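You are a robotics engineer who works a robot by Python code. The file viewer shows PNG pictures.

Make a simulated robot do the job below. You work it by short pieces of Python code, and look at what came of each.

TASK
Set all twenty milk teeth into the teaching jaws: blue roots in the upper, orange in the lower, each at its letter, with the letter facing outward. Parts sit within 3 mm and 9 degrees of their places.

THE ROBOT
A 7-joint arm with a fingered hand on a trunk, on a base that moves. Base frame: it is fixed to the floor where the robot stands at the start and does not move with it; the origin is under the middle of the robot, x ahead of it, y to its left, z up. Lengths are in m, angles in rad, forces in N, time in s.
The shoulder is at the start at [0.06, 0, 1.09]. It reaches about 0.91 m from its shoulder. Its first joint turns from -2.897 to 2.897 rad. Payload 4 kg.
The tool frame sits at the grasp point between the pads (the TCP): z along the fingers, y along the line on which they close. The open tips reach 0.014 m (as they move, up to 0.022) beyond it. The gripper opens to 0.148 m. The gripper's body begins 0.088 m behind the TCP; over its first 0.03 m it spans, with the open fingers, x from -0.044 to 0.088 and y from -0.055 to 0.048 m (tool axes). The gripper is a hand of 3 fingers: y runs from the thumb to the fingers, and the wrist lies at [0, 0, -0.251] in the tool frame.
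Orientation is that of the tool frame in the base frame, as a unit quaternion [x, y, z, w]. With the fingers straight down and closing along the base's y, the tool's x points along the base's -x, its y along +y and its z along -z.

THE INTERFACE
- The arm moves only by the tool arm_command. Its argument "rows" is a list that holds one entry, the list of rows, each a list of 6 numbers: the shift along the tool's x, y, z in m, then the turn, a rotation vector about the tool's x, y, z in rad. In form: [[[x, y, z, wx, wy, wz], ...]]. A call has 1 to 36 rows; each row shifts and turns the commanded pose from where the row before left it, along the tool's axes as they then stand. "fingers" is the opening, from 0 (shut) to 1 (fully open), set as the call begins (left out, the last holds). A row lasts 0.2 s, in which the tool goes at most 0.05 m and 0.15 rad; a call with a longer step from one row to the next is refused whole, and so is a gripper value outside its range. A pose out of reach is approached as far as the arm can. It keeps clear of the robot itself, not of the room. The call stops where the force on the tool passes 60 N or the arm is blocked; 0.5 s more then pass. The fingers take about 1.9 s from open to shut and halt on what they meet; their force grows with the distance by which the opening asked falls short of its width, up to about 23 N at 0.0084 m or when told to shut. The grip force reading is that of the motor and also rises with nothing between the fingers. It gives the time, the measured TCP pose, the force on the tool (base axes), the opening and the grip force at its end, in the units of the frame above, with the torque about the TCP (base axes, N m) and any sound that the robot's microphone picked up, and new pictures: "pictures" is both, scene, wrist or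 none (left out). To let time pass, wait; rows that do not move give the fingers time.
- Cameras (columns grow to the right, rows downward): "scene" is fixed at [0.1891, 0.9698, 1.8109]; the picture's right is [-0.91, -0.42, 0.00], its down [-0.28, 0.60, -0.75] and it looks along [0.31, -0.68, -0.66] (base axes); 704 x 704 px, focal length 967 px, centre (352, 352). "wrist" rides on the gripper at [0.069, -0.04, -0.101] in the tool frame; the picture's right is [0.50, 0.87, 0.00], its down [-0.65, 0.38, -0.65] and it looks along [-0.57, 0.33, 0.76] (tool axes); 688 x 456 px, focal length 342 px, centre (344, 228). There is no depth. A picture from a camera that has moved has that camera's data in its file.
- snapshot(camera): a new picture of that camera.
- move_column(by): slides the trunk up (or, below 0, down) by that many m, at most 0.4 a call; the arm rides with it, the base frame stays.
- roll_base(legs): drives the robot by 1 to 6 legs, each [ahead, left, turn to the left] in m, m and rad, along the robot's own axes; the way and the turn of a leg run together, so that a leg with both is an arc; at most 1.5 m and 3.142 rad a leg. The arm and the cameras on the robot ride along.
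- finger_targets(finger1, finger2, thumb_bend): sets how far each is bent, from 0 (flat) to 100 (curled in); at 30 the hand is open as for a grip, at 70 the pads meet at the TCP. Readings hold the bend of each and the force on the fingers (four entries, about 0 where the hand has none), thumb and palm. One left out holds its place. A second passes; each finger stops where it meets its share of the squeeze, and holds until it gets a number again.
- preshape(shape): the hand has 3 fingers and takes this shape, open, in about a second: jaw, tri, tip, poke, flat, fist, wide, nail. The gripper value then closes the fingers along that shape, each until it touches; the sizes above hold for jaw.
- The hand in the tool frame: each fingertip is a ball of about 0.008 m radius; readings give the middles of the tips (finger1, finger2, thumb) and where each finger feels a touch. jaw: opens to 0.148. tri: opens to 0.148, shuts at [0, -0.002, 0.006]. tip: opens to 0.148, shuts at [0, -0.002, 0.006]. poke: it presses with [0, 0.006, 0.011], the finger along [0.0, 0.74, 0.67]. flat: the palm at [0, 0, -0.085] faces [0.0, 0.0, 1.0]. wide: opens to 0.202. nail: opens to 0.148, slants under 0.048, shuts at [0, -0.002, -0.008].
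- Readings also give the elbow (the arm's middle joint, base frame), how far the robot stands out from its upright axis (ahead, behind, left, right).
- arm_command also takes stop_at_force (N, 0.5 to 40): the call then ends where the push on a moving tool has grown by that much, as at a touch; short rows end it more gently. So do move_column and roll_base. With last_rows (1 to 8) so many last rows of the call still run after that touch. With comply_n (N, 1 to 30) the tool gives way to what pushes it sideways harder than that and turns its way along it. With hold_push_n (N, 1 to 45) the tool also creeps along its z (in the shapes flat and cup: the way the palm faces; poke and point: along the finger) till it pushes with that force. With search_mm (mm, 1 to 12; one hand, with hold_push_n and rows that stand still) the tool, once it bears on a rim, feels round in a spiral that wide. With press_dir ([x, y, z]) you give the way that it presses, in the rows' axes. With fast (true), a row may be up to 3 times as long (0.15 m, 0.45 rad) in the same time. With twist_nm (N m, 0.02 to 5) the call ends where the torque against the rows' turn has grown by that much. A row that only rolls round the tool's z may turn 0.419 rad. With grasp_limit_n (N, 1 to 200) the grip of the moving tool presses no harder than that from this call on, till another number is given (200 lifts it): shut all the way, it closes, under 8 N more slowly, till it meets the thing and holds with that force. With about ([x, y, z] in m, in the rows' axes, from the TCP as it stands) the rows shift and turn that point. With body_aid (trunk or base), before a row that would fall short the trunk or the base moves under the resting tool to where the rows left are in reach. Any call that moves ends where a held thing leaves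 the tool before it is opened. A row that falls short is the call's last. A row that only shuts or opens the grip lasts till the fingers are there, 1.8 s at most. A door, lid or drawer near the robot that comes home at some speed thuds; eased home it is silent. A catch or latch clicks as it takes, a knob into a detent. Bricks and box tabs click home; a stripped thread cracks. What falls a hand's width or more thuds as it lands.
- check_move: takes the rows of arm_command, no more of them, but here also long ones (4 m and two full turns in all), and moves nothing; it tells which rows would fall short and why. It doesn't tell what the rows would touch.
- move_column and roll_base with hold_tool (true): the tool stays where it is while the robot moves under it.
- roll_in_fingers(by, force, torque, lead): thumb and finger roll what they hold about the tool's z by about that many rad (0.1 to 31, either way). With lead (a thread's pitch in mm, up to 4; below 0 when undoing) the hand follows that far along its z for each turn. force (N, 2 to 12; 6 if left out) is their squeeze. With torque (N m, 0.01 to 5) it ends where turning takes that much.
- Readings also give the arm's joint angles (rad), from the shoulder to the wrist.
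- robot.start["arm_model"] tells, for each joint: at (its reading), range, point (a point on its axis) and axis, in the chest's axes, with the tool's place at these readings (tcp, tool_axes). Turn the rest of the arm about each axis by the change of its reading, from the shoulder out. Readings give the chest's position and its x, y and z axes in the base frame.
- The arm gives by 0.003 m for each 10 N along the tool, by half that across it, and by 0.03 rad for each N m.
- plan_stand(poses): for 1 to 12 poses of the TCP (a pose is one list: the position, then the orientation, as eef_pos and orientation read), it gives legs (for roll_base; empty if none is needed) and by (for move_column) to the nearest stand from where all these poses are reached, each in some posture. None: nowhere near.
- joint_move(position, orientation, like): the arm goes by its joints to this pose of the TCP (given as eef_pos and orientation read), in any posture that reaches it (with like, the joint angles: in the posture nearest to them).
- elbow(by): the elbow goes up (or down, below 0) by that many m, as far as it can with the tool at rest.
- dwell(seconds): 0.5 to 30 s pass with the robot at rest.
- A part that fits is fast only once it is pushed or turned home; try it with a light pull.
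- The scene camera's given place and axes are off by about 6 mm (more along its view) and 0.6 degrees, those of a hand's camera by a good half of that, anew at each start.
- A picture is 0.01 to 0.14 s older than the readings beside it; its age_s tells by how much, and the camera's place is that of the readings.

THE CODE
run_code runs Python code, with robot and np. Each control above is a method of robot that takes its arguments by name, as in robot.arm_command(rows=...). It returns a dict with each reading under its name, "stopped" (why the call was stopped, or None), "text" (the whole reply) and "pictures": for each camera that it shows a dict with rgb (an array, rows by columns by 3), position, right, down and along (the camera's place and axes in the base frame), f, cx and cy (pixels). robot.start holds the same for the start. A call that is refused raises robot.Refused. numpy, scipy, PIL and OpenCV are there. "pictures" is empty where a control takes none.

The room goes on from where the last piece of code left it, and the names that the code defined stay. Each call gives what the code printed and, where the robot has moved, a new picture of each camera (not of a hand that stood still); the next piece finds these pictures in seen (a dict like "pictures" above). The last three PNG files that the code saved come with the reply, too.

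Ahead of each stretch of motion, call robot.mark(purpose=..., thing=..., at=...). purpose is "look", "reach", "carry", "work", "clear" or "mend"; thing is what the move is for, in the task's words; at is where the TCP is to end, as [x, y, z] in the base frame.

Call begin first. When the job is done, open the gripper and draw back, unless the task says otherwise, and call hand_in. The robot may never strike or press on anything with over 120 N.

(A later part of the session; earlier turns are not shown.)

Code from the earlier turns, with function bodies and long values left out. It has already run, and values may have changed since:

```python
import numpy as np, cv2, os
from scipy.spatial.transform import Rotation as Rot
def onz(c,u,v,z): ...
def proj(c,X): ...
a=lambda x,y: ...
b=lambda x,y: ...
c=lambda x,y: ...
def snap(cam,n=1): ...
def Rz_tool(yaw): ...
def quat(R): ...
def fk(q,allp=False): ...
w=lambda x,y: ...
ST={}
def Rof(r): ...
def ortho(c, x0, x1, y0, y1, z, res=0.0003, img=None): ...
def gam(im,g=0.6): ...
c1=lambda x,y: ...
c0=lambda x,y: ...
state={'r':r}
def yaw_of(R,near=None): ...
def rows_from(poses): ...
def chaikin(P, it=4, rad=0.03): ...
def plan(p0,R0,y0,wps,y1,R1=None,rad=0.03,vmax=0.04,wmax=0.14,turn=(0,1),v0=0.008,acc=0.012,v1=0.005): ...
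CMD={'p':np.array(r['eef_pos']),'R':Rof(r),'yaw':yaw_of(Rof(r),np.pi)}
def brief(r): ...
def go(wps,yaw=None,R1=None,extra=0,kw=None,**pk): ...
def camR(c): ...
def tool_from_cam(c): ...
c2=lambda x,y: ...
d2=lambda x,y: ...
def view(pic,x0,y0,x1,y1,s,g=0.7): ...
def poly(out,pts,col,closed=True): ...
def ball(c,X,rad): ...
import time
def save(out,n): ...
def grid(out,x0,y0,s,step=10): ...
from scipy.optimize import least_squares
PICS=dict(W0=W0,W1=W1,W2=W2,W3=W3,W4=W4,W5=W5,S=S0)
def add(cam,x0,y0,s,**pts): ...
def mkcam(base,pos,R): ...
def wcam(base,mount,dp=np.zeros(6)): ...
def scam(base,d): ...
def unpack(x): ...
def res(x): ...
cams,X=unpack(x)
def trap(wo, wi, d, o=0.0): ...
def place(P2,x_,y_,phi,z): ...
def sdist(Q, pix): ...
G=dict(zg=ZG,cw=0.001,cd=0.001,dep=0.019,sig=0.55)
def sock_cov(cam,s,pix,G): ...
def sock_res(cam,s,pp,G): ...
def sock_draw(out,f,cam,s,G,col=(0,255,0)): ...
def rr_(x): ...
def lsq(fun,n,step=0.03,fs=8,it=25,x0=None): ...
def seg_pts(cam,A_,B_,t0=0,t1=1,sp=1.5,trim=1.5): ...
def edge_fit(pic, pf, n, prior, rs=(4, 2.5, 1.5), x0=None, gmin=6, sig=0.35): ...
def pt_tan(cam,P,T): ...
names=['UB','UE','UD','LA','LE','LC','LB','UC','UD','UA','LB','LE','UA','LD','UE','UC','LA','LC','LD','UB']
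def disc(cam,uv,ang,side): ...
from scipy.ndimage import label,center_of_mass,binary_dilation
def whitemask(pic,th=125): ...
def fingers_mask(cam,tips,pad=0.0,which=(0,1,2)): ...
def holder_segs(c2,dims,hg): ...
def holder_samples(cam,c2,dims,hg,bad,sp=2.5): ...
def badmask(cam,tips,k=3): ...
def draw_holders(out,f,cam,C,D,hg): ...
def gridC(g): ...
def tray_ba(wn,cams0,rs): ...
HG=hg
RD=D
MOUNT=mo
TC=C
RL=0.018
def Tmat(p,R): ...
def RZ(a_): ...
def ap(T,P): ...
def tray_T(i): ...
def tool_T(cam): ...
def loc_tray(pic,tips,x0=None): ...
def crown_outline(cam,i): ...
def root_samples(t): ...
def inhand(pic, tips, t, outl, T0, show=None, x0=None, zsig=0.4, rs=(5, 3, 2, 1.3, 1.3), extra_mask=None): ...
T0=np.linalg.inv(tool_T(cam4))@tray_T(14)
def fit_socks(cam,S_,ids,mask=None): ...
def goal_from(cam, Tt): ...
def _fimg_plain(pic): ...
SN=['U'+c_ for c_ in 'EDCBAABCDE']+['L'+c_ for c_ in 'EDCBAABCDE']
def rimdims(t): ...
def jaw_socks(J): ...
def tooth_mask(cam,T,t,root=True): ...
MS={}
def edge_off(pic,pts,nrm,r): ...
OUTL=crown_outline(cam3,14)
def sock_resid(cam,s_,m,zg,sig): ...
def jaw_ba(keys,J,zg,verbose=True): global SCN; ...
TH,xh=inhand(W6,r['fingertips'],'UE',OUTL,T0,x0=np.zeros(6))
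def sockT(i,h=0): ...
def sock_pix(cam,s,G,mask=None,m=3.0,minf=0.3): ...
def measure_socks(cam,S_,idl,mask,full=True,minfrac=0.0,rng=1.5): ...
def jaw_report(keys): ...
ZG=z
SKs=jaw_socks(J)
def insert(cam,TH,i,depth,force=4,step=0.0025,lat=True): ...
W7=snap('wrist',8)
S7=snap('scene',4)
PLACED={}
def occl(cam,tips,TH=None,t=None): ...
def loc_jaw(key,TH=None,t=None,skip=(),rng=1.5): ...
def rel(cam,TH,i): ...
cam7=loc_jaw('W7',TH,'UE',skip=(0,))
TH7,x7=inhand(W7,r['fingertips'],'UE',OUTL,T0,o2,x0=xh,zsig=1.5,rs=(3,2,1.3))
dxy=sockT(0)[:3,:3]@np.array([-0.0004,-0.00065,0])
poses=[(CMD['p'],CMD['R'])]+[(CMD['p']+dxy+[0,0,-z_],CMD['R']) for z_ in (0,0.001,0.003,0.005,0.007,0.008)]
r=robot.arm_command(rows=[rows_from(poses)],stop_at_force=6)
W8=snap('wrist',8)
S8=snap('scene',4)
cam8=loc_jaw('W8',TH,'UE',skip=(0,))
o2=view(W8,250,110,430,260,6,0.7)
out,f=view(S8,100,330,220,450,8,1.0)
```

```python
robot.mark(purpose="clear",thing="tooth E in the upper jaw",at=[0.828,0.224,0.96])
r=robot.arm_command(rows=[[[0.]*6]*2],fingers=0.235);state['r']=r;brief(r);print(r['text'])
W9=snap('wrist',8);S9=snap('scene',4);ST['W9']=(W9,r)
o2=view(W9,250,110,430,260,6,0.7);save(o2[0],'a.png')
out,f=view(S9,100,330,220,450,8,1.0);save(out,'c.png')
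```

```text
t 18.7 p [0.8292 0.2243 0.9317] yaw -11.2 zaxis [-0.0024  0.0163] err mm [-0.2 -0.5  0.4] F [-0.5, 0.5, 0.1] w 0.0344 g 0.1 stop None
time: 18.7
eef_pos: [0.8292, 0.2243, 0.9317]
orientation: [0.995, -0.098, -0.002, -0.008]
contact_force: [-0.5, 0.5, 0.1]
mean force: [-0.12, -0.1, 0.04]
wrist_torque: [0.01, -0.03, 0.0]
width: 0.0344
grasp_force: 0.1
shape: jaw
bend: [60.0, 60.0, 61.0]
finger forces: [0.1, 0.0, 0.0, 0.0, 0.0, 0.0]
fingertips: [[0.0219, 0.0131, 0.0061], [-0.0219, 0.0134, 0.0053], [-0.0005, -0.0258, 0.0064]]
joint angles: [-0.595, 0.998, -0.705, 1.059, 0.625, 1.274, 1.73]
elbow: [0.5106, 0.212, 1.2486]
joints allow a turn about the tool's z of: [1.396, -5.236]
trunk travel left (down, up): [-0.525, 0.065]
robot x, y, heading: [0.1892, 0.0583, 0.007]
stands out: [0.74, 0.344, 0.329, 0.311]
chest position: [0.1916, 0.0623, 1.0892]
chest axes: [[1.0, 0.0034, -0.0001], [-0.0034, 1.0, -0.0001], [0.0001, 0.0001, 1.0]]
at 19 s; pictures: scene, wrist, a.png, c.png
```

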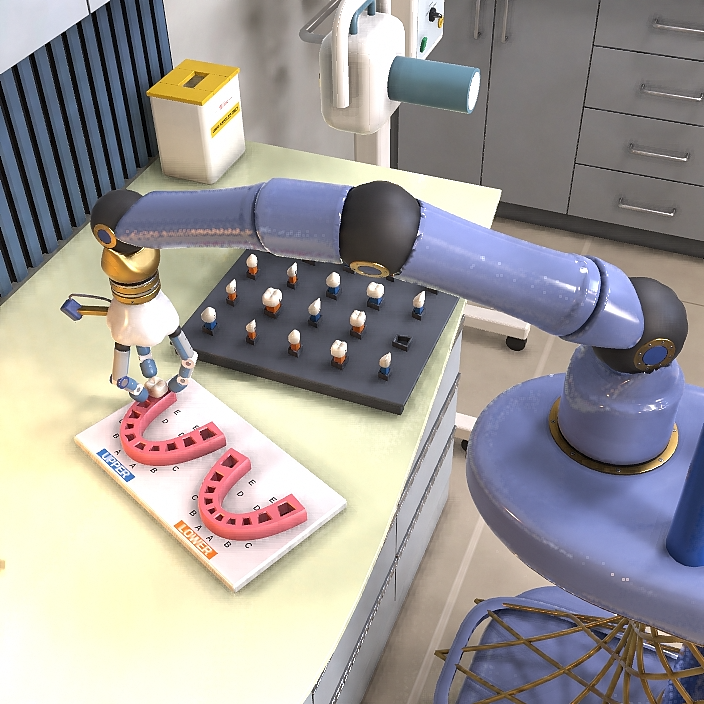

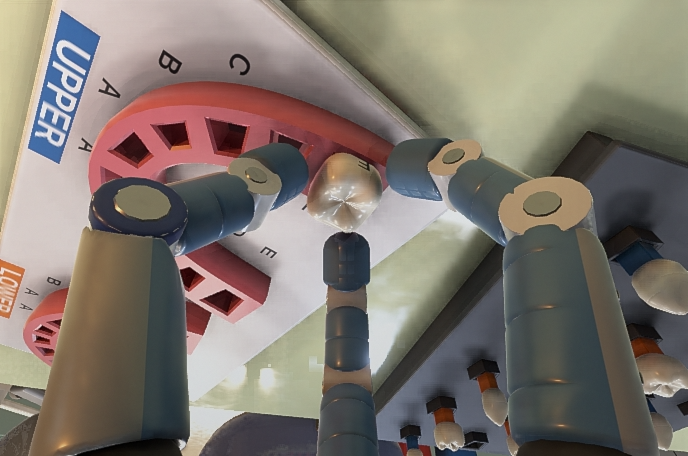

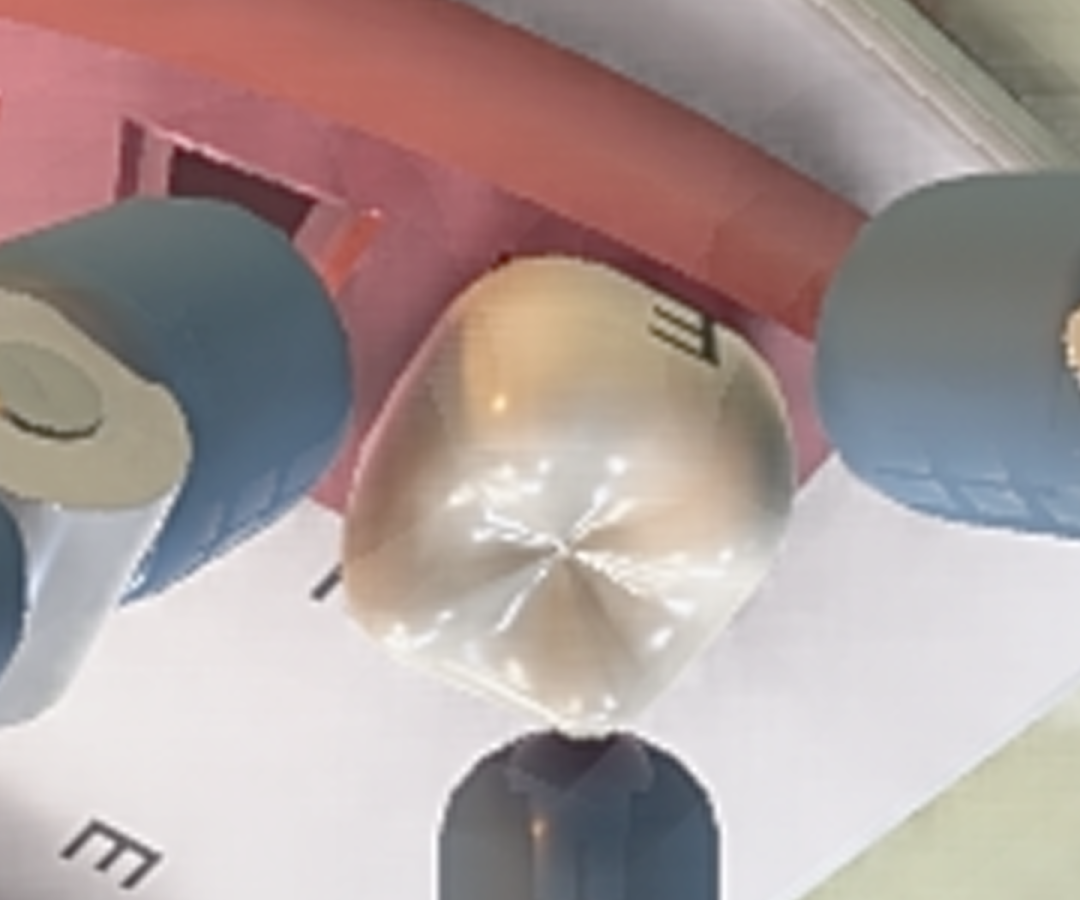

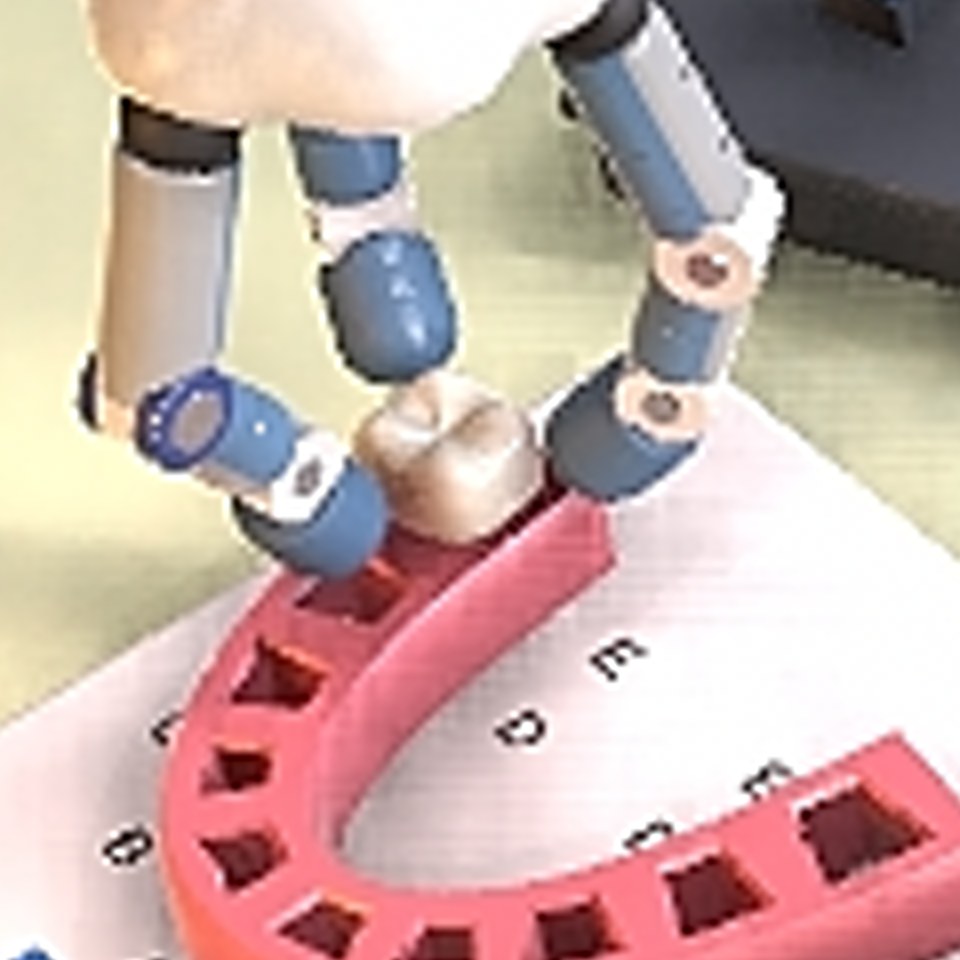

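```python
def fused(pic,rr):
    # offset (mm) from the camera's given place to the mean of camera, pose reading and joint model
    p,R=tool_from_cam(pic);return 0.5*(np.array(rr['eef_pos'])-p)*1e3
def loc_jaw(key,TH=None,t=None,skip=(),verbose=True):
    pic,rr=ST[key];PICS[key]=pic;x0=np.r_[fused(pic,rr),0,0,0];c0_=wcam(pic,MOUNT,x0*1e-3);m=occl(c0_,rr['fingertips'],TH,t)
    idl=[];pps={};H,W_=m.shape
    for i in range(20):
        v=np.r_[SKs[i][:2],ZG]-c0_['position']
        if i in PLACED or i in skip or v@c0_['along']<0.05 or -v[2]/np.linalg.norm(v)<0.5: continue
        u=proj(c0_,place(trap(*SKs[i][3:]),*SKs[i][:3],ZG))
        if u.min()<5 or u[:,0].max()>W_-5 or u[:,1].max()>H-5: continue
        pp=sock_pix(c0_,SKs[i],G,m,m=5.0)
        if pp is not None: idl.append(i);pps[i]=pp
    Gb=dict(G,sig=0.6);g_=np.arange(-2.0,2.01,0.5);big=sorted(idl,key=lambda i:-len(pps[i][0]))[:5]
    def cost(dx,dy):
        cam=wcam(pic,MOUNT,(x0+[dx,dy,0,0,0,0])*1e-3);return sum(np.sum(np.log1p((sock_res(cam,SKs[i],pps[i],Gb)/12)**2)) for i in big)*(1+0.004*(dx*dx+dy*dy))
    dx,dy=min(((dx,dy) for dx in g_ for dy in g_),key=lambda q:cost(*q));x=x0+[dx,dy,0,0,0,0]
    for rng in (1.125,0.375):
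        c1_=wcam(pic,MOUNT,x*1e-3);MS[key]=M=measure_socks(c1_,SKs,idl,m,rng=rng)
        def f(x):
            cam=wcam(pic,MOUNT,x*1e-3);o=[(x[:3]-x0[:3])/0.55,x[3:]/1.2]
            for i,mm in M.items(): e=sock_resid(cam,SKs[i],mm,ZG,0.2);o.append(np.sign(e)*np.sqrt(2*np.log1p(e*e/2)))
            return np.concatenate(o)
        x=least_squares(f,x).x
    cam=cams[key]=wcam(pic,MOUNT,x*1e-3)
    if verbose: print('jaw fix',(x-x0).round(2),'true-cmd',((cam['tp']-CMD['p'])*1e3).round(2),' '.join('%d(%.1f,%.1f)'%(i,*(proj(cam,place(trap(*SKs[i][3:]),*SKs[i][:3],ZG))-mm[2]).mean(0)) for i,mm in M.items()))
    return cam
def seated(cam,tips,i,outl,show=None):
    Pc,Tc,ok=outl;m=fingers_mask(cam,tips,0.0,(0,2)) if tips is not None else np.zeros(cam['rgb'].shape[:2],bool);best=None
    def TX(x): return sockT(i,-0.019+x[2]*1e-3)@Tmat(np.r_[x[:2]*1e-3,0],Rot.from_rotvec(np.radians(x[3:])).as_matrix())
    for h in np.arange(-2,10.1,1.5):
        x=np.array([0,0,h,0,0,0.]);u=proj(cam,ap(TX(x),Pc)).astype(int);k=ok&~m[u[:,1],u[:,0]]
        x,tg,e=edge_fit(cam,lambda x:pt_tan(cam,ap(TX(x),Pc[k]),Tc[k]@TX(x)[:3,:3].T),6,lambda x:np.r_[x[:2]/0.2,x[3:5]/0.8,x[5]/2],rs=(2.5,1.3),x0=x,gmin=8)
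        s_=np.sum(np.exp(-0.5*(e/0.4)**2))
        if best is None or s_>best[0]: best=(s_,x,k.sum())
    x=best[1];print('seated %d: root depth mm %.1f'%(i,19-x[2]),'xy',x[:2].round(1),'deg',x[3:].round(1),'score %.0f of %d'%(best[0],best[2]))
    if show is not None: poly(show[0],show[1](proj(cam,ap(TX(x),Pc))),(255,0,0))
    return x
t=time.time()
for k in ('W7','W8'): rel(loc_jaw(k,TH,'UE',skip=(0,)),TH,0)
PLACED[0]=14
cam9=loc_jaw('W9');o2=view(W9,290,130,400,250,5,0.7);seated(cam9,r['fingertips'],0,OUTL,o2);save(o2[0],'a.png');print(time.time()-t)
```

```text
jaw fix [ 0.17  0.19 -0.09 -0.01 -0.12  0.27] true-cmd [-0.43 -0.71  7.49] 1(-0.1,0.1) 2(0.0,0.0) 3(-0.0,-0.0) 4(-0.0,-0.0) 5(-0.0,0.2) 9(0.1,-0.0)
root in socket frame mm [ 0.69  0.65 -2.4 ] deg [0.3 0.1 0.2]
jaw fix [-0.85 -0.25  0.74  0.24  0.06  0.43] true-cmd [-1.14 -0.98  0.15] 2(0.0,0.1) 3(0.0,0.0) 4(-0.0,-0.0) 5(-0.0,0.1) 9(0.2,-0.0)
root in socket frame mm [ 0.04  0.23 -9.75] deg [0.2 0.2 0.2]
jaw fix [-0.86 -0.25  0.79  0.28  0.04  0.54] true-cmd [-1.   -0.85 -0.09] 2(0.0,0.0) 3(0.0,0.0) 4(-0.0,0.0) 9(0.1,0.0)
seated 0: root depth mm 20.2 xy [ 0.  -0.1] deg [ 0.6  0.1 -0.4] score 66 of 104
10.373447179794312
at 19 s; pictures: a.png
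```

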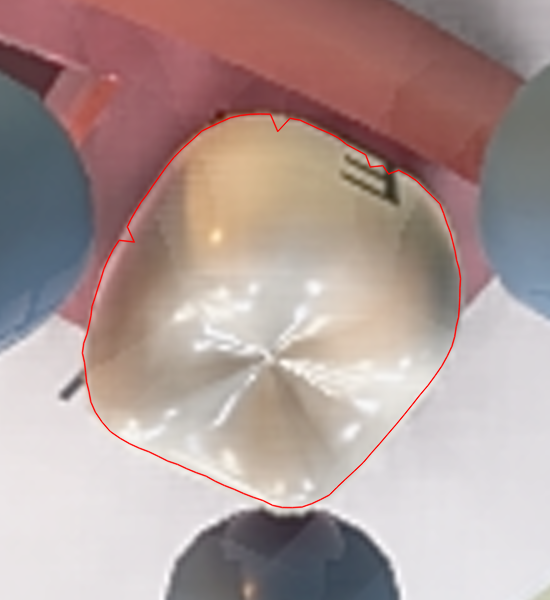

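```python
RL=0.020
CR={t:np.array(v)/1000 for t,v in dict(UE=(25,28,17),UD=(21,24,15),UC=(20,19,19),UB=(15.5,13,16),UA=(19.5,15,17),LE=(29,25,16),LD=(22,20,17),LC=(16,15,18),LB=(14,12,17),LA=(12.5,12,15)).items()}
OUTS={0:OUTL};CUR={}
OFFT=np.array([-0.0018,-0.0011,-0.0006]);OFFJ=np.array([-0.0013,-0.0011,-0.0003])   # true minus commanded
def nm(t): return '%s-rooted tooth %s'%('blue' if t[0]=='U' else 'orange',t[1])
def shot(key,r,n=6):
    pic=snap('wrist',n);ST[key]=(pic,r);PICS[key]=pic;pic.pop('all');return pic
def plen(p0,wps): return np.sum(np.linalg.norm(np.diff(np.array([p0]+list(wps)),axis=0),axis=1))
def loc_tray(key):
    pic,rr=ST[key];tips=rr['fingertips'];xf=np.r_[fused(pic,rr),0,0,0];c0_=wcam(pic,MOUNT,xf*1e-3);bad=badmask(c0_,tips,3);V=np.array([holder_segs(TC[i],RD[names[i]],HG) for i in range(20)]);S_=[]
    for i in range(20):
        v=np.r_[TC[i],0.9]-c0_['position']
        if v@c0_['along']>0.05 and np.linalg.norm(v)<0.33: S_+=[(i,*q) for q in holder_samples(c0_,TC[i],RD[names[i]],HG,bad,2.0)]
    S_=np.array(S_);ii,aa,bb=S_[:,:3].astype(int).T;t=S_[:,3:];P=V[ii,aa]*(1-t)+V[ii,bb]*t;Tn=V[ii,bb]-V[ii,aa];best=None
    for x0 in [xf]+[xf+np.r_[0.9*s*e,0,0,0] for e in np.eye(3) for s in (1,-1)]:
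        x,tg,e=edge_fit(pic,lambda x:pt_tan(wcam(pic,MOUNT,x*1e-3),P,Tn),6,lambda x:np.r_[(x[:3]-xf[:3])/0.6,x[3:]/1.2],rs=(2.5,1.5,1.2),x0=x0)
        sc_=np.sum(np.exp(-0.5*(e/0.4)**2))
        if best is None or sc_>best[0]: best=(sc_,x,len(e))
    cam=cams[key]=wcam(pic,MOUNT,best[1]*1e-3)
    print('tray fix',(best[1]-xf).round(2),'true-cmd',((cam['tp']-CMD['p'])*1e3).round(2),'score %.0f of %d'%(best[0],len(P)))
    return cam
def reach(j,i,zg=0.936,fingers=0.27,dyaw=0,dxy=(0,0)):
    t=names[j];assert t==SN[i] and j not in PLACED.values() and i not in PLACED
    tgt=np.r_[TC[j]+RZ(HG['phi'])[:2,:2]@np.array(dxy),zg];CUR.clear();CUR.update(j=j,i=i,t=t,tgt=tgt,dyaw=dyaw)
    robot.mark(purpose="reach",thing=nm(t),at=tgt.round(4).tolist())
    p=tgt-OFFT;p0=CMD['p'];wps=[np.r_[p0[:2],0.99],np.r_[p[:2],0.99],p];L=plen(p0,wps)
    r=go(wps,yaw=np.degrees(HG['phi'])+dyaw,rad=0.03,turn=(0.04/L,1-0.05/L),v0=0.008,acc=0.008,kw=dict(fingers=fingers))
    look_pre(r)
def look_pre(r):
    j,i=CUR['j'],CUR['i'];pic=shot('P%d'%i,r);cam=loc_tray('P%d'%i);CUR['camP']=cam;CUR['outl']=OUTS[i]=crown_outline(cam,j)
    print('hand - target mm',((cam['tp']-CUR['tgt'])*1e3).round(2),'tips',r['fingertips'])
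    out,f=view(pic,270,115,420,265,5,0.6);V=f(proj(cam,holder_segs(TC[j],RD[CUR['t']],HG)));poly(out,V[:2],(0,255,0));poly(out,V[4:6],(255,255,0))
    poly(out,f(proj(cam,ap(tray_T(j),CUR['outl'][0]))),(255,0,0));save(out,'a.png')
reach(8,1)
```

```text
t 24.9 p [ 0.6362 -0.0736  0.9354] yaw 182.3 zaxis [ 0.    -0.002] err mm [-1.1 -1.5 -1.2] F [0.7, -0.9, -0.4] w 0.039 g 0.0 stop None
tray fix [ 0.62  0.    0.74  0.8  -0.45 -0.72] true-cmd [-0.13 -0.92 -0.56] score 397 of 520
hand - target mm [1.67 0.18 0.04] tips [[0.024, 0.0141, 0.0054], [-0.0235, 0.0143, 0.0064], [0.0, -0.028, 0.006]]
at 25 s; pictures: scene, wrist, a.png
```

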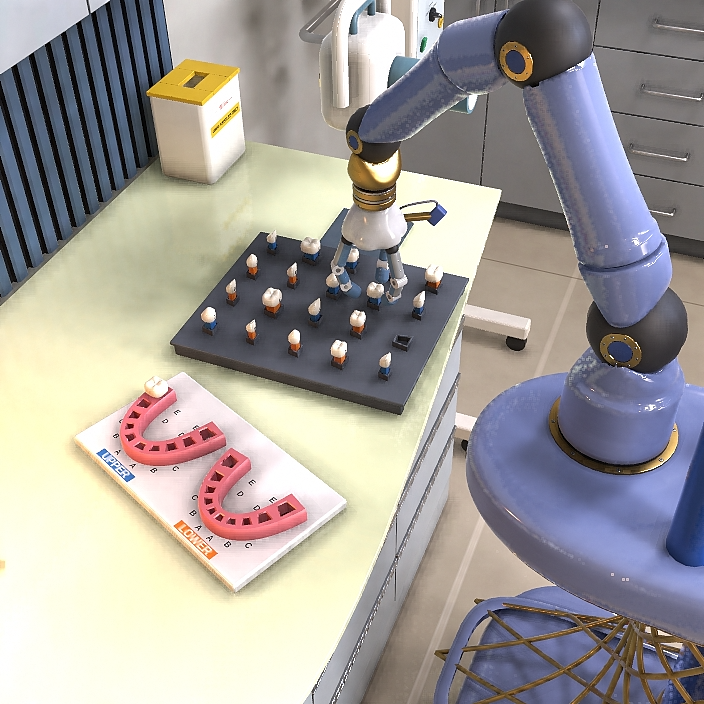

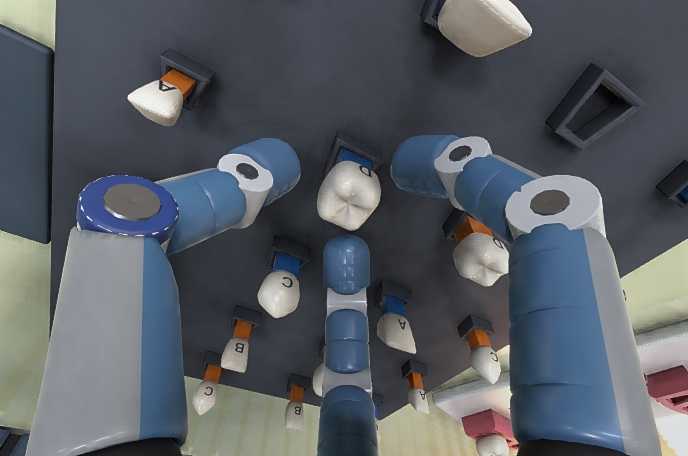

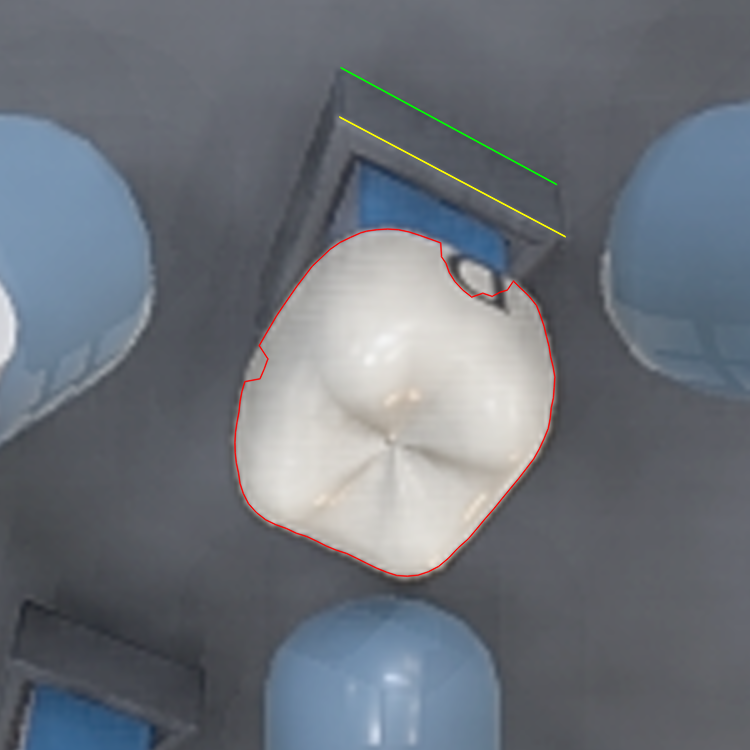

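```python
_co=crown_outline
def crown_outline(cam,i):
    P,Tn,ok=_co(cam,i);u=proj(cam,ap(tray_T(i),P)).astype(np.float32);h=cv2.convexHull(u)
    d=np.array([cv2.pointPolygonTest(h,(float(a_),float(b_)),True) for a_,b_ in u]);bad=binary_dilation(d>1.0,iterations=1)
    return P,Tn,ok&~bad
CUR['outl']=OUTS[1]=crown_outline(CUR['camP'],8)
def close(limit=6):
    cam=CUR['camP'];d=CUR['tgt']+[-0.0003,0.0003,0]-cam['tp'];d[2]=d[2] if abs(d[2])>0.0007 else 0
    poses=[(CMD['p'],CMD['R']),(CMD['p']+d,CMD['R'])]
    r=robot.arm_command(rows=[rows_from(poses)+[[0.]*6]*2],fingers=0.0,grasp_limit_n=limit);CMD['p']=poses[-1][0];state['r']=r;brief(r)
    print(' forces',r['finger forces'],'tips',r['fingertips'],'touch',r.get('touch'))
    CUR['T0']=np.linalg.inv(Tmat(cam['tp']+d,cam['tR']))@tray_T(CUR['j']);CUR['w']=r['width']
    ff=r['finger forces'];return min(ff[0],ff[1],ff[4])>1.5 and r['width']>0.004
def carry(h=0.022):
    i,t=CUR['i'],CUR['t'];Tt=sockT(i,h)@np.linalg.inv(CUR['T0']);p=Tt[:3,3]-OFFJ;yw=np.degrees(SKs[i][2])+CUR['dyaw'];p0=CMD['p']
    robot.mark(purpose="carry",thing=nm(t)+' to the %s jaw'%('upper' if t[0]=='U' else 'lower'),at=Tt[:3,3].round(4).tolist())
    wps=[np.r_[p0[:2],0.998],np.r_[p[:2],0.998],p];L=plen(p0,wps)
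    r=go(wps,yaw=yw,rad=[0.04,0.022],turn=(0.042/L,1-0.035/L),v0=0.004,acc=0.005)
    look_hover(r,'H%d'%i,True)
def look_hover(r,key,first=False,fit=True):
    i,t=CUR['i'],CUR['t'];pic=shot(key,r);o=view(pic,270,105,420,255,5.5,0.7)
    if first: CUR['TH'],CUR['x']=inhand(pic,r['fingertips'],t,CUR['outl'],CUR['T0'],o,zsig=0.8)
    elif fit: CUR['TH2'],_=inhand(pic,r['fingertips'],t,CUR['outl'],CUR['T0'],o,x0=CUR['x'],zsig=0.8,rs=(1.5,1.2))
    cam=CUR['cam']=loc_jaw(key,CUR['TH'],t);CUR['E']=rel(cam,CUR['TH'],i);sock_draw(*o,cam,SKs[i],G);save(o[0],'a.png')
if close(): carry()
```

```text
t 26.0 p [ 0.6346 -0.0731  0.9353] yaw 182.3 zaxis [ 0.002 -0.002] err mm [-0.7 -1.1 -1.3] F [-0.1, -0.4, 0.2] w 0.0192 g 5.8 stop None
 forces [1.0, 1.2, 0.1, 0.0, 1.7, 0.0] tips [[0.0163, 0.0093, 0.0067], [-0.0171, 0.0102, 0.0062], [0.0008, -0.0173, 0.0055]] touch [[0.0112, 0.0076, 0.0055], [-0.0105, 0.0063, 0.0069], [0.0001, -0.0112, 0.0075]]
at 26 s; pictures: scene, wrist
```

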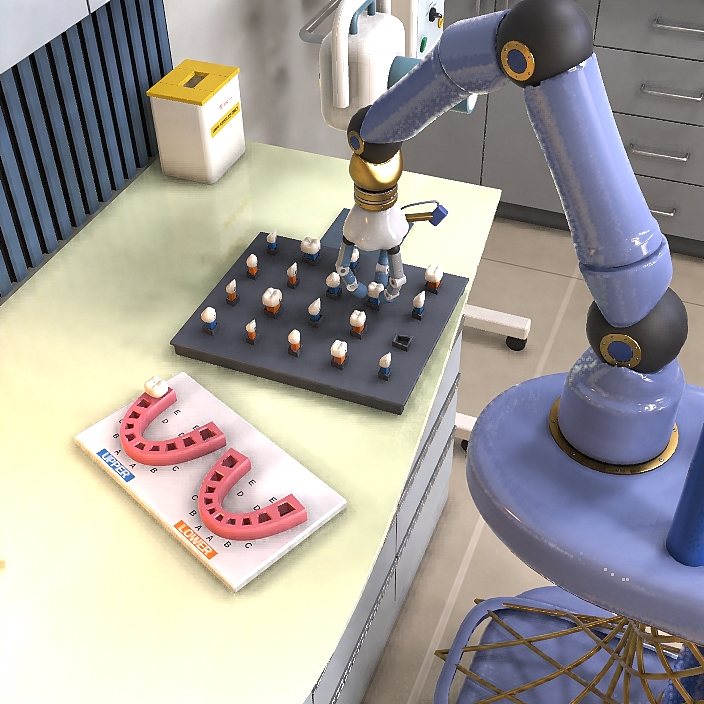

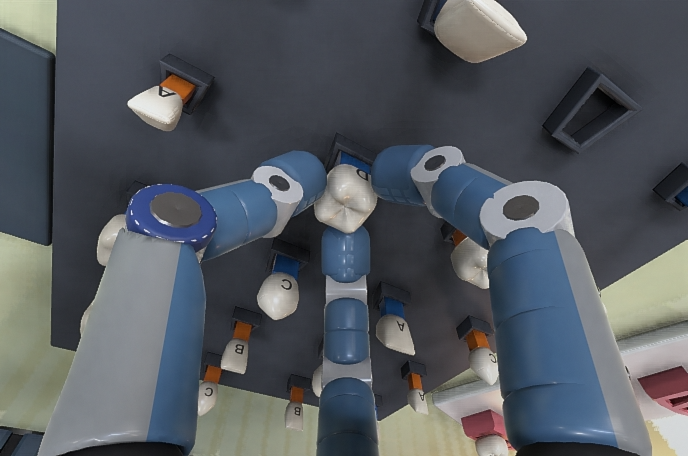

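```python
r=robot.dwell(seconds=0.5);print(r['finger forces'],r['width'],r['grasp_force'],r.get('touch'))
ff=r['finger forces']
if min(ff[0],ff[1],ff[4])>1.5: carry()
```

```text
[5.9, 6.0, 0.0, 0.0, 4.9, 0.1] 0.0204 5.5 [[0.0106, 0.0052, 0.0067], [-0.0103, 0.0047, 0.0061], [0.0002, -0.0101, 0.0064]]
t 33.0 p [0.8308 0.2497 0.9667] yaw -4.8 zaxis [ 0.0039 -0.0022] err mm [-2.  -1.5 -1.3] F [0.2, -0.5, -0.2] w 0.0198 g 6.4 stop None
in hand: shift mm [-0.41  0.37  0.12] turn deg [-1.9  2.2 -1.3] score 111 of 139 root at [-1.63  0.21 33.98]
jaw fix [-0.42 -0.65  0.68  0.06  0.34  1.59] true-cmd [-2.11 -1.88 -1.02] 1(-0.1,0.0) 2(0.0,-0.0) 3(-0.0,-0.0) 4(0.0,-0.1) 5(-0.0,0.1) 9(0.4,0.0) 14(-0.2,-0.3)
root in socket frame mm [-1.88 -1.36 21.43] deg [-2.   1.8 -1.4]
at 33 s; pictures: scene, wrist, a.png
```

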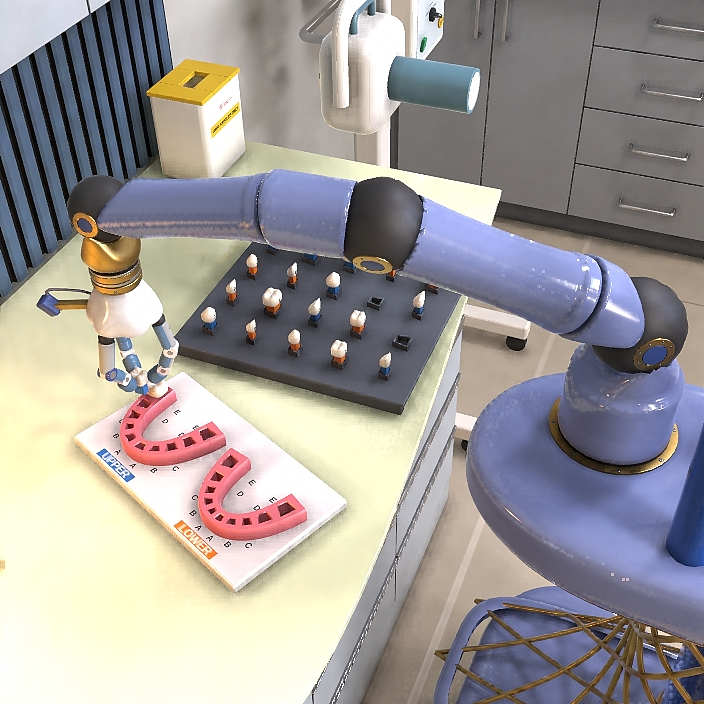

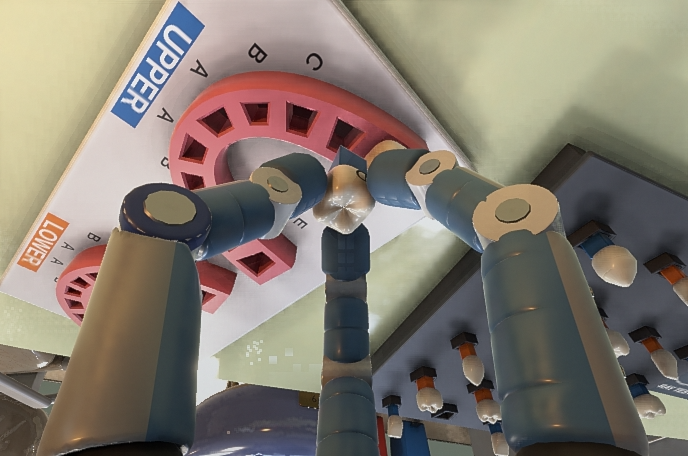

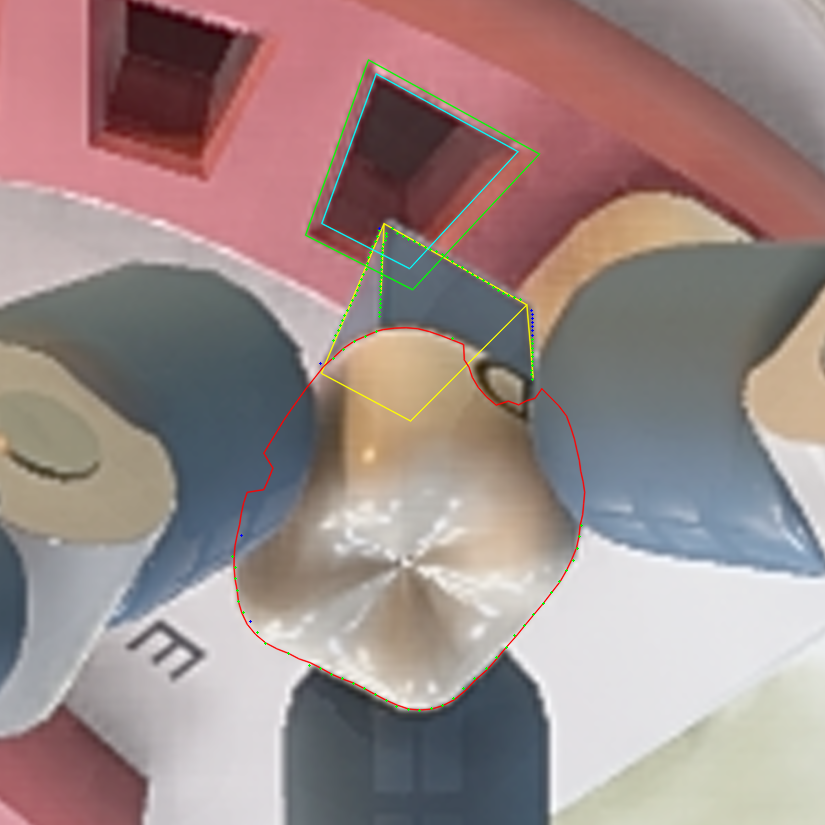

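```python
def lower(h=0.003,fit=True):
    i=CUR['i'];cam=CUR['cam'];TH=CUR['TH'];E=np.linalg.inv(sockT(i))@tool_T(cam)@TH;rv=Rot.from_matrix(E[:3,:3]).as_rotvec();h0=E[2,3]
    keep=rv*np.array([1,1,0])*(np.linalg.norm(rv[:2])<np.radians(0.8));poses=[(CMD['p'],CMD['R'])]
    for fz,g in zip((0.12,0.35,0.62,0.85,1.0),(0.55,0.15,0,0,0)):
        Tt=sockT(i,h0+(h-h0)*fz)@Tmat(np.r_[E[:2,3]*g,0],Rot.from_rotvec(keep+(rv-keep)*g).as_matrix())@np.linalg.inv(TH);p,R,yw=goal_from(cam,Tt);poses.append((p,R))
    robot.mark(purpose="carry",thing=nm(CUR['t'])+' into its socket',at=Tt[:3,3].round(4).tolist())
    r=robot.arm_command(rows=[rows_from(poses)]);CMD.update(p=p,R=R,yaw=np.radians(yw));state['r']=r;brief(r)
    look_hover(r,'M%d'%i,fit=fit)
def insert(depth=0.013,force=5):
    i=CUR['i'];E=CUR['E'];h=E[2,3];dxy=-sockT(i)[:3,:3]@np.r_[E[:2,3],0];p0=CMD['p']
    zs=[max(0,min(0.001,h-0.001))]+list(np.linspace(h,h+depth,int(np.ceil(depth/0.003))+1))
    poses=[(p0,CMD['R'])]+[(p0+dxy-[0,0,z_],CMD['R']) for z_ in zs]
    robot.mark(purpose="carry",thing=nm(CUR['t'])+' into its socket',at=(CUR['cam']['tp']+dxy-[0,0,zs[-1]]).round(4).tolist())
    r=robot.arm_command(rows=[rows_from(poses)],stop_at_force=force);state['r']=r;CMD['p']=poses[-1][0].copy();brief(r)
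    print(' forces',r['finger forces'])
    if r['stopped']:
        pic=shot('X%d'%i,r);cam=CUR['cam']=loc_jaw('X%d'%i,CUR['TH'],CUR['t'],skip=(i,));CUR['E']=rel(cam,CUR['TH'],i);CMD['p'][2]=cam['tp'][2]-OFFJ[2]
        o=view(pic,270,105,420,255,5.5,0.7);sock_draw(*o,cam,SKs[i],G);save(o[0],'a.png');return False
    return True
def release(fingers=0.24):
    i=CUR['i'];robot.mark(purpose="clear",thing=nm(CUR['t']),at=(CMD['p']+OFFJ).round(4).tolist())
    r=robot.arm_command(rows=[[[0.]*6]],fingers=fingers);state['r']=r;brief(r);PLACED[i]=CUR['j']
    pic=shot('R%d'%i,r);cam=loc_jaw('R%d'%i);o=view(pic,260,105,440,255,5,0.7);x=seated(cam,r['fingertips'],i,CUR['outl'],o);save(o[0],'a.png');return 19-x[2]
lower()
```

```text
t 34.2 p [0.8321 0.2495 0.9483] yaw -3.6 zaxis [0.0309 0.0291] err mm [-1.5 -1.8 -1.3] F [-0.2, 0.1, 0.3] w 0.0204 g 6.4 stop None
in hand: shift mm [-0.4   0.32  0.15] turn deg [-2.   0.8 -0.6] score 103 of 139 root at [-1.    0.3  33.97]
jaw fix [-0.35  0.12  1.01  0.13  0.65  1.13] true-cmd [-1.23 -2.3  -0.63] 1(-0.3,0.0) 2(-0.1,0.0) 3(-0.1,-0.0) 4(0.0,-0.0) 5(-0.2,0.4) 9(0.1,0.1)
root in socket frame mm [ 0.65 -0.48  3.39] deg [-0.2  0.4 -0.2]
at 34 s; pictures: scene, wrist, a.png
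```

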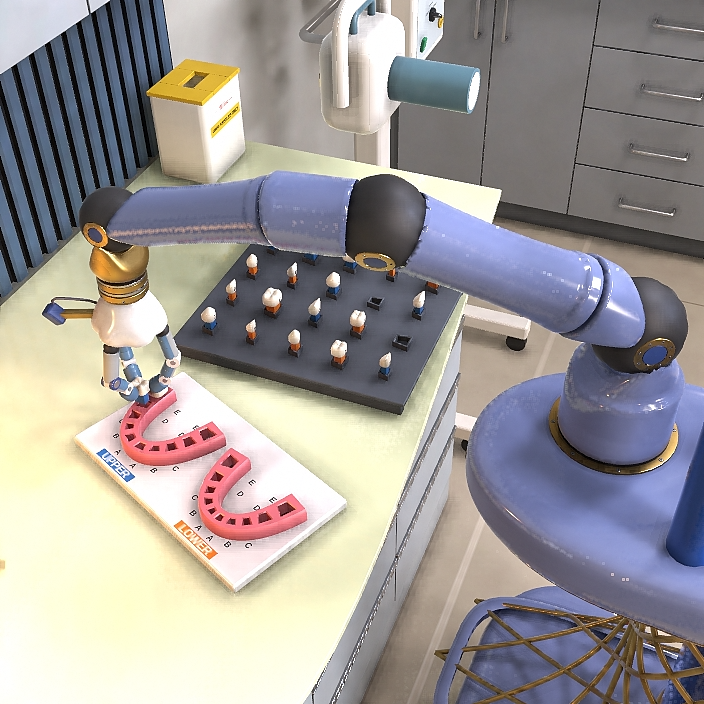

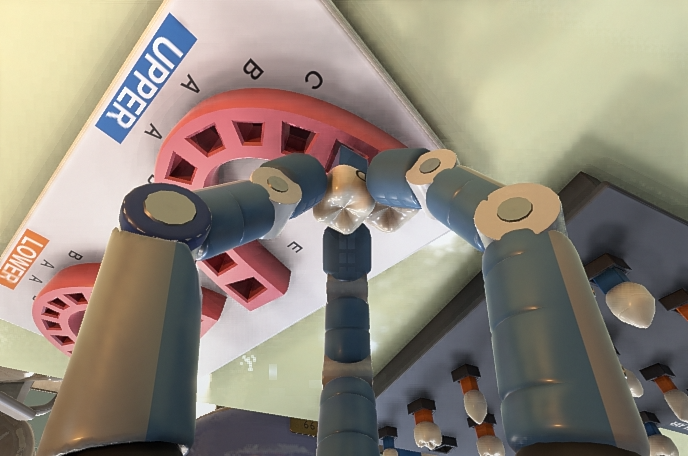

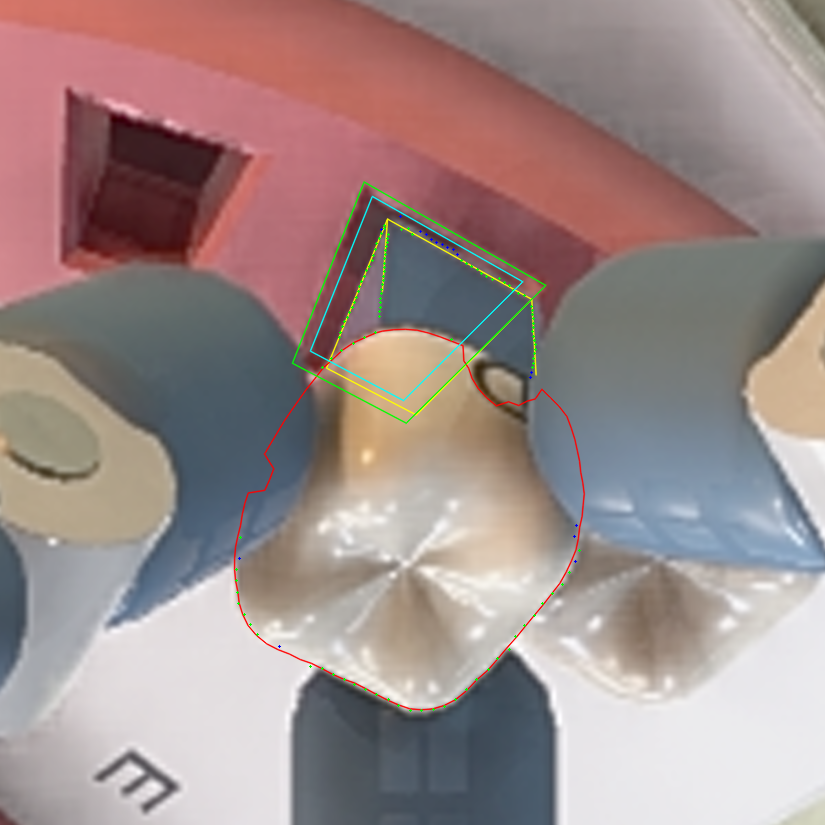

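```python
def blend(wt=0.35):
    TH=CUR['TH'].copy();TH[:3,3]=(1-wt)*TH[:3,3]+wt*CUR['TH2'][:3,3];CUR['E']=rel(CUR['cam'],TH,CUR['i'])
blend()
if insert(0.012): release(0.24)
```

```text
root in socket frame mm [ 0.88 -0.51  3.4 ] deg [-0.2  0.4 -0.2]
t 35.9 p [0.8316 0.2506 0.9431] yaw -3.7 zaxis [0.0329 0.027 ] err mm [-1.2 -1.3  8.9] F [-1.1, 0.1, 2.8] w 0.0204 g 6.0 stop stopped in row 6: the force on the tool changed by as much as was asked; the commanded pose now lies on the row's line, as far along as the tool got
 forces [6.5, 6.9, 0.1, 0.1, 5.0, 0.1]
jaw fix [-0.36 -0.19  0.11 -0.01  0.05  0.81] true-cmd [-1.37 -1.79  9.26] 2(-0.1,-0.0) 3(-0.1,-0.1) 4(0.1,0.0) 5(-0.2,0.6) 9(0.1,0.0)
root in socket frame mm [-0.37  0.52 -2.12] deg [-0.2  0.4 -0.1]
at 36 s; pictures: scene, wrist, a.png
```

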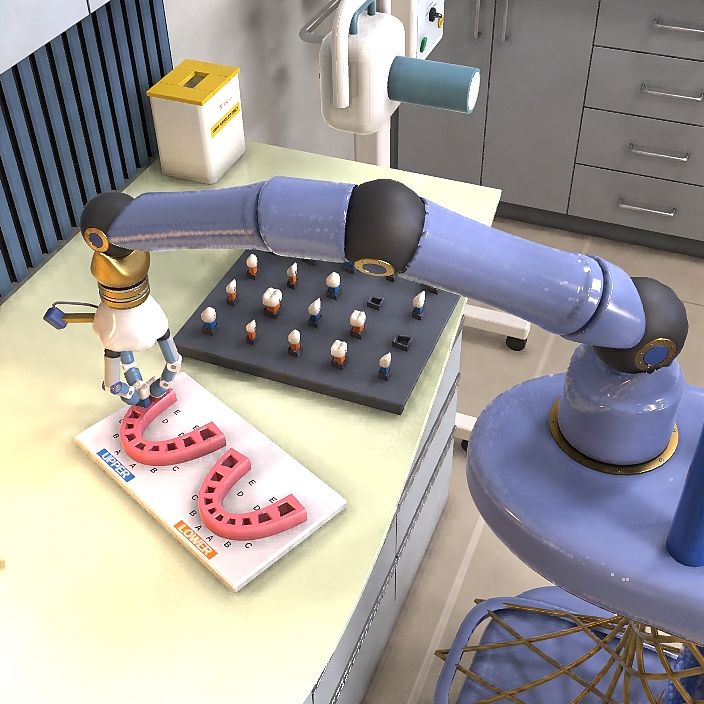

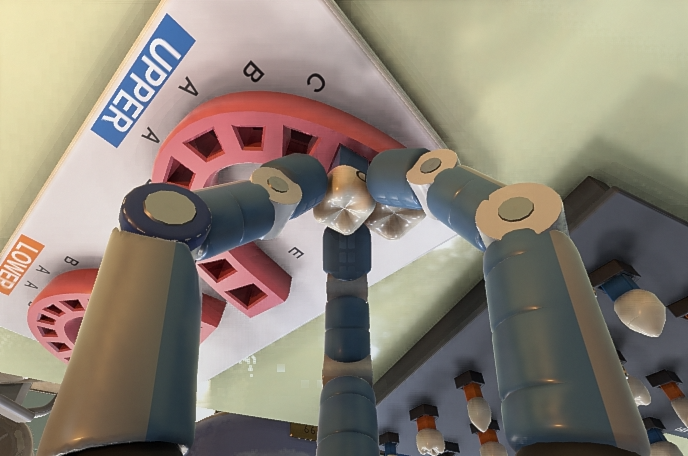

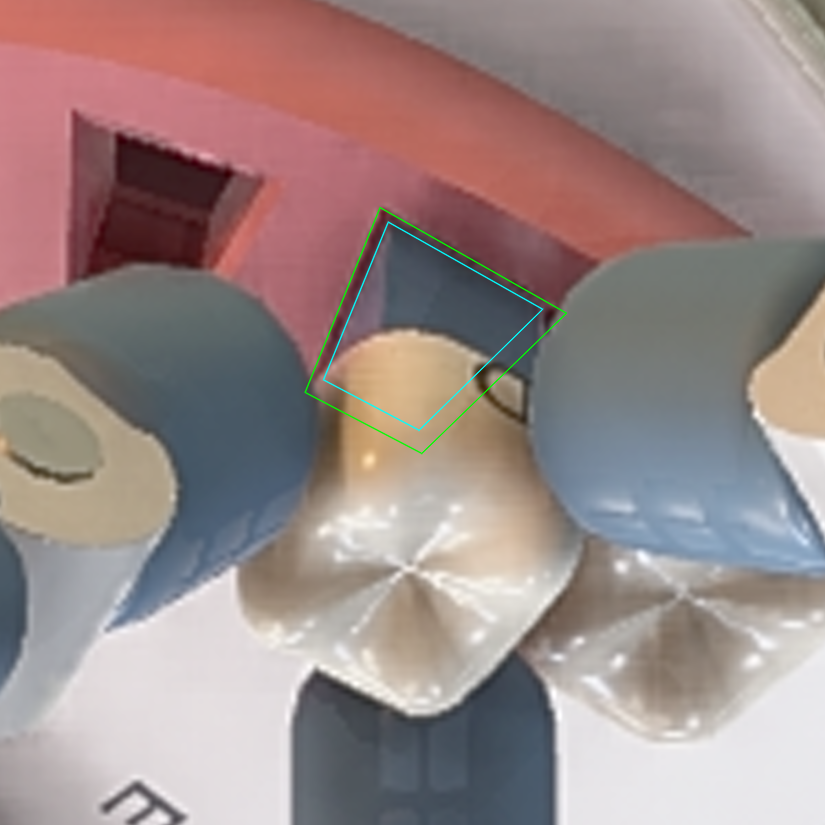

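```python
def reinsert(depth=0.012,force=3,gain=1.0,dxy=None):
    i=CUR['i'];E=CUR['E'];h=E[2,3];e=-gain*E[:2,3] if dxy is None else np.array(dxy);dxy=sockT(i)[:3,:3]@np.r_[e,0];p0=CMD['p']
    zs=[0,0.001]+list(np.linspace(0.001,h+depth,int(np.ceil((h+depth)/0.003))+1)[1:])
    poses=[(p0,CMD['R'])]+[(p0+dxy-[0,0,z_],CMD['R']) for z_ in zs]
    r=robot.arm_command(rows=[rows_from(poses)],stop_at_force=force);state['r']=r;CMD['p']=poses[-1][0].copy();brief(r);print(' forces',r['finger forces'])
    pic=shot('Y%d'%i,r);cam=CUR['cam']=loc_jaw('Y%d'%i,CUR['TH'],CUR['t'],skip=(i,));CUR['E']=rel(cam,CUR['TH'],i)
    if r['stopped']:
        CMD['p'][2]=cam['tp'][2]-OFFJ[2];o=view(pic,270,105,420,255,5.5,0.7);sock_draw(*o,cam,SKs[i],G);save(o[0],'a.png');return False
    return True
if reinsert(dxy=(0.0002,-0.00045)): release(0.24)
```

```text
t 37.2 p [0.8318 0.2503 0.943 ] yaw -3.7 zaxis [0.0329 0.027 ] err mm [-1.2 -1.2  9.2] F [-0.5, -1.5, 2.1] w 0.0208 g 6.4 stop stopped in row 4: the force on the tool changed by as much as was asked; the commanded pose now lies on the row's line, as far along as the tool got
 forces [6.3, 6.9, 0.0, 0.0, 4.2, 0.0]
jaw fix [-0.34 -0.21  0.12 -0.03 -0.02  0.87] true-cmd [-1.32 -1.64  9.49] 2(-0.2,0.0) 3(-0.1,0.0) 4(0.0,0.0) 5(0.1,-0.4) 9(0.1,0.0)
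root in socket frame mm [-0.14  0.21 -2.21] deg [-0.3  0.4 -0.2]
at 37 s; pictures: scene, wrist, a.png
```

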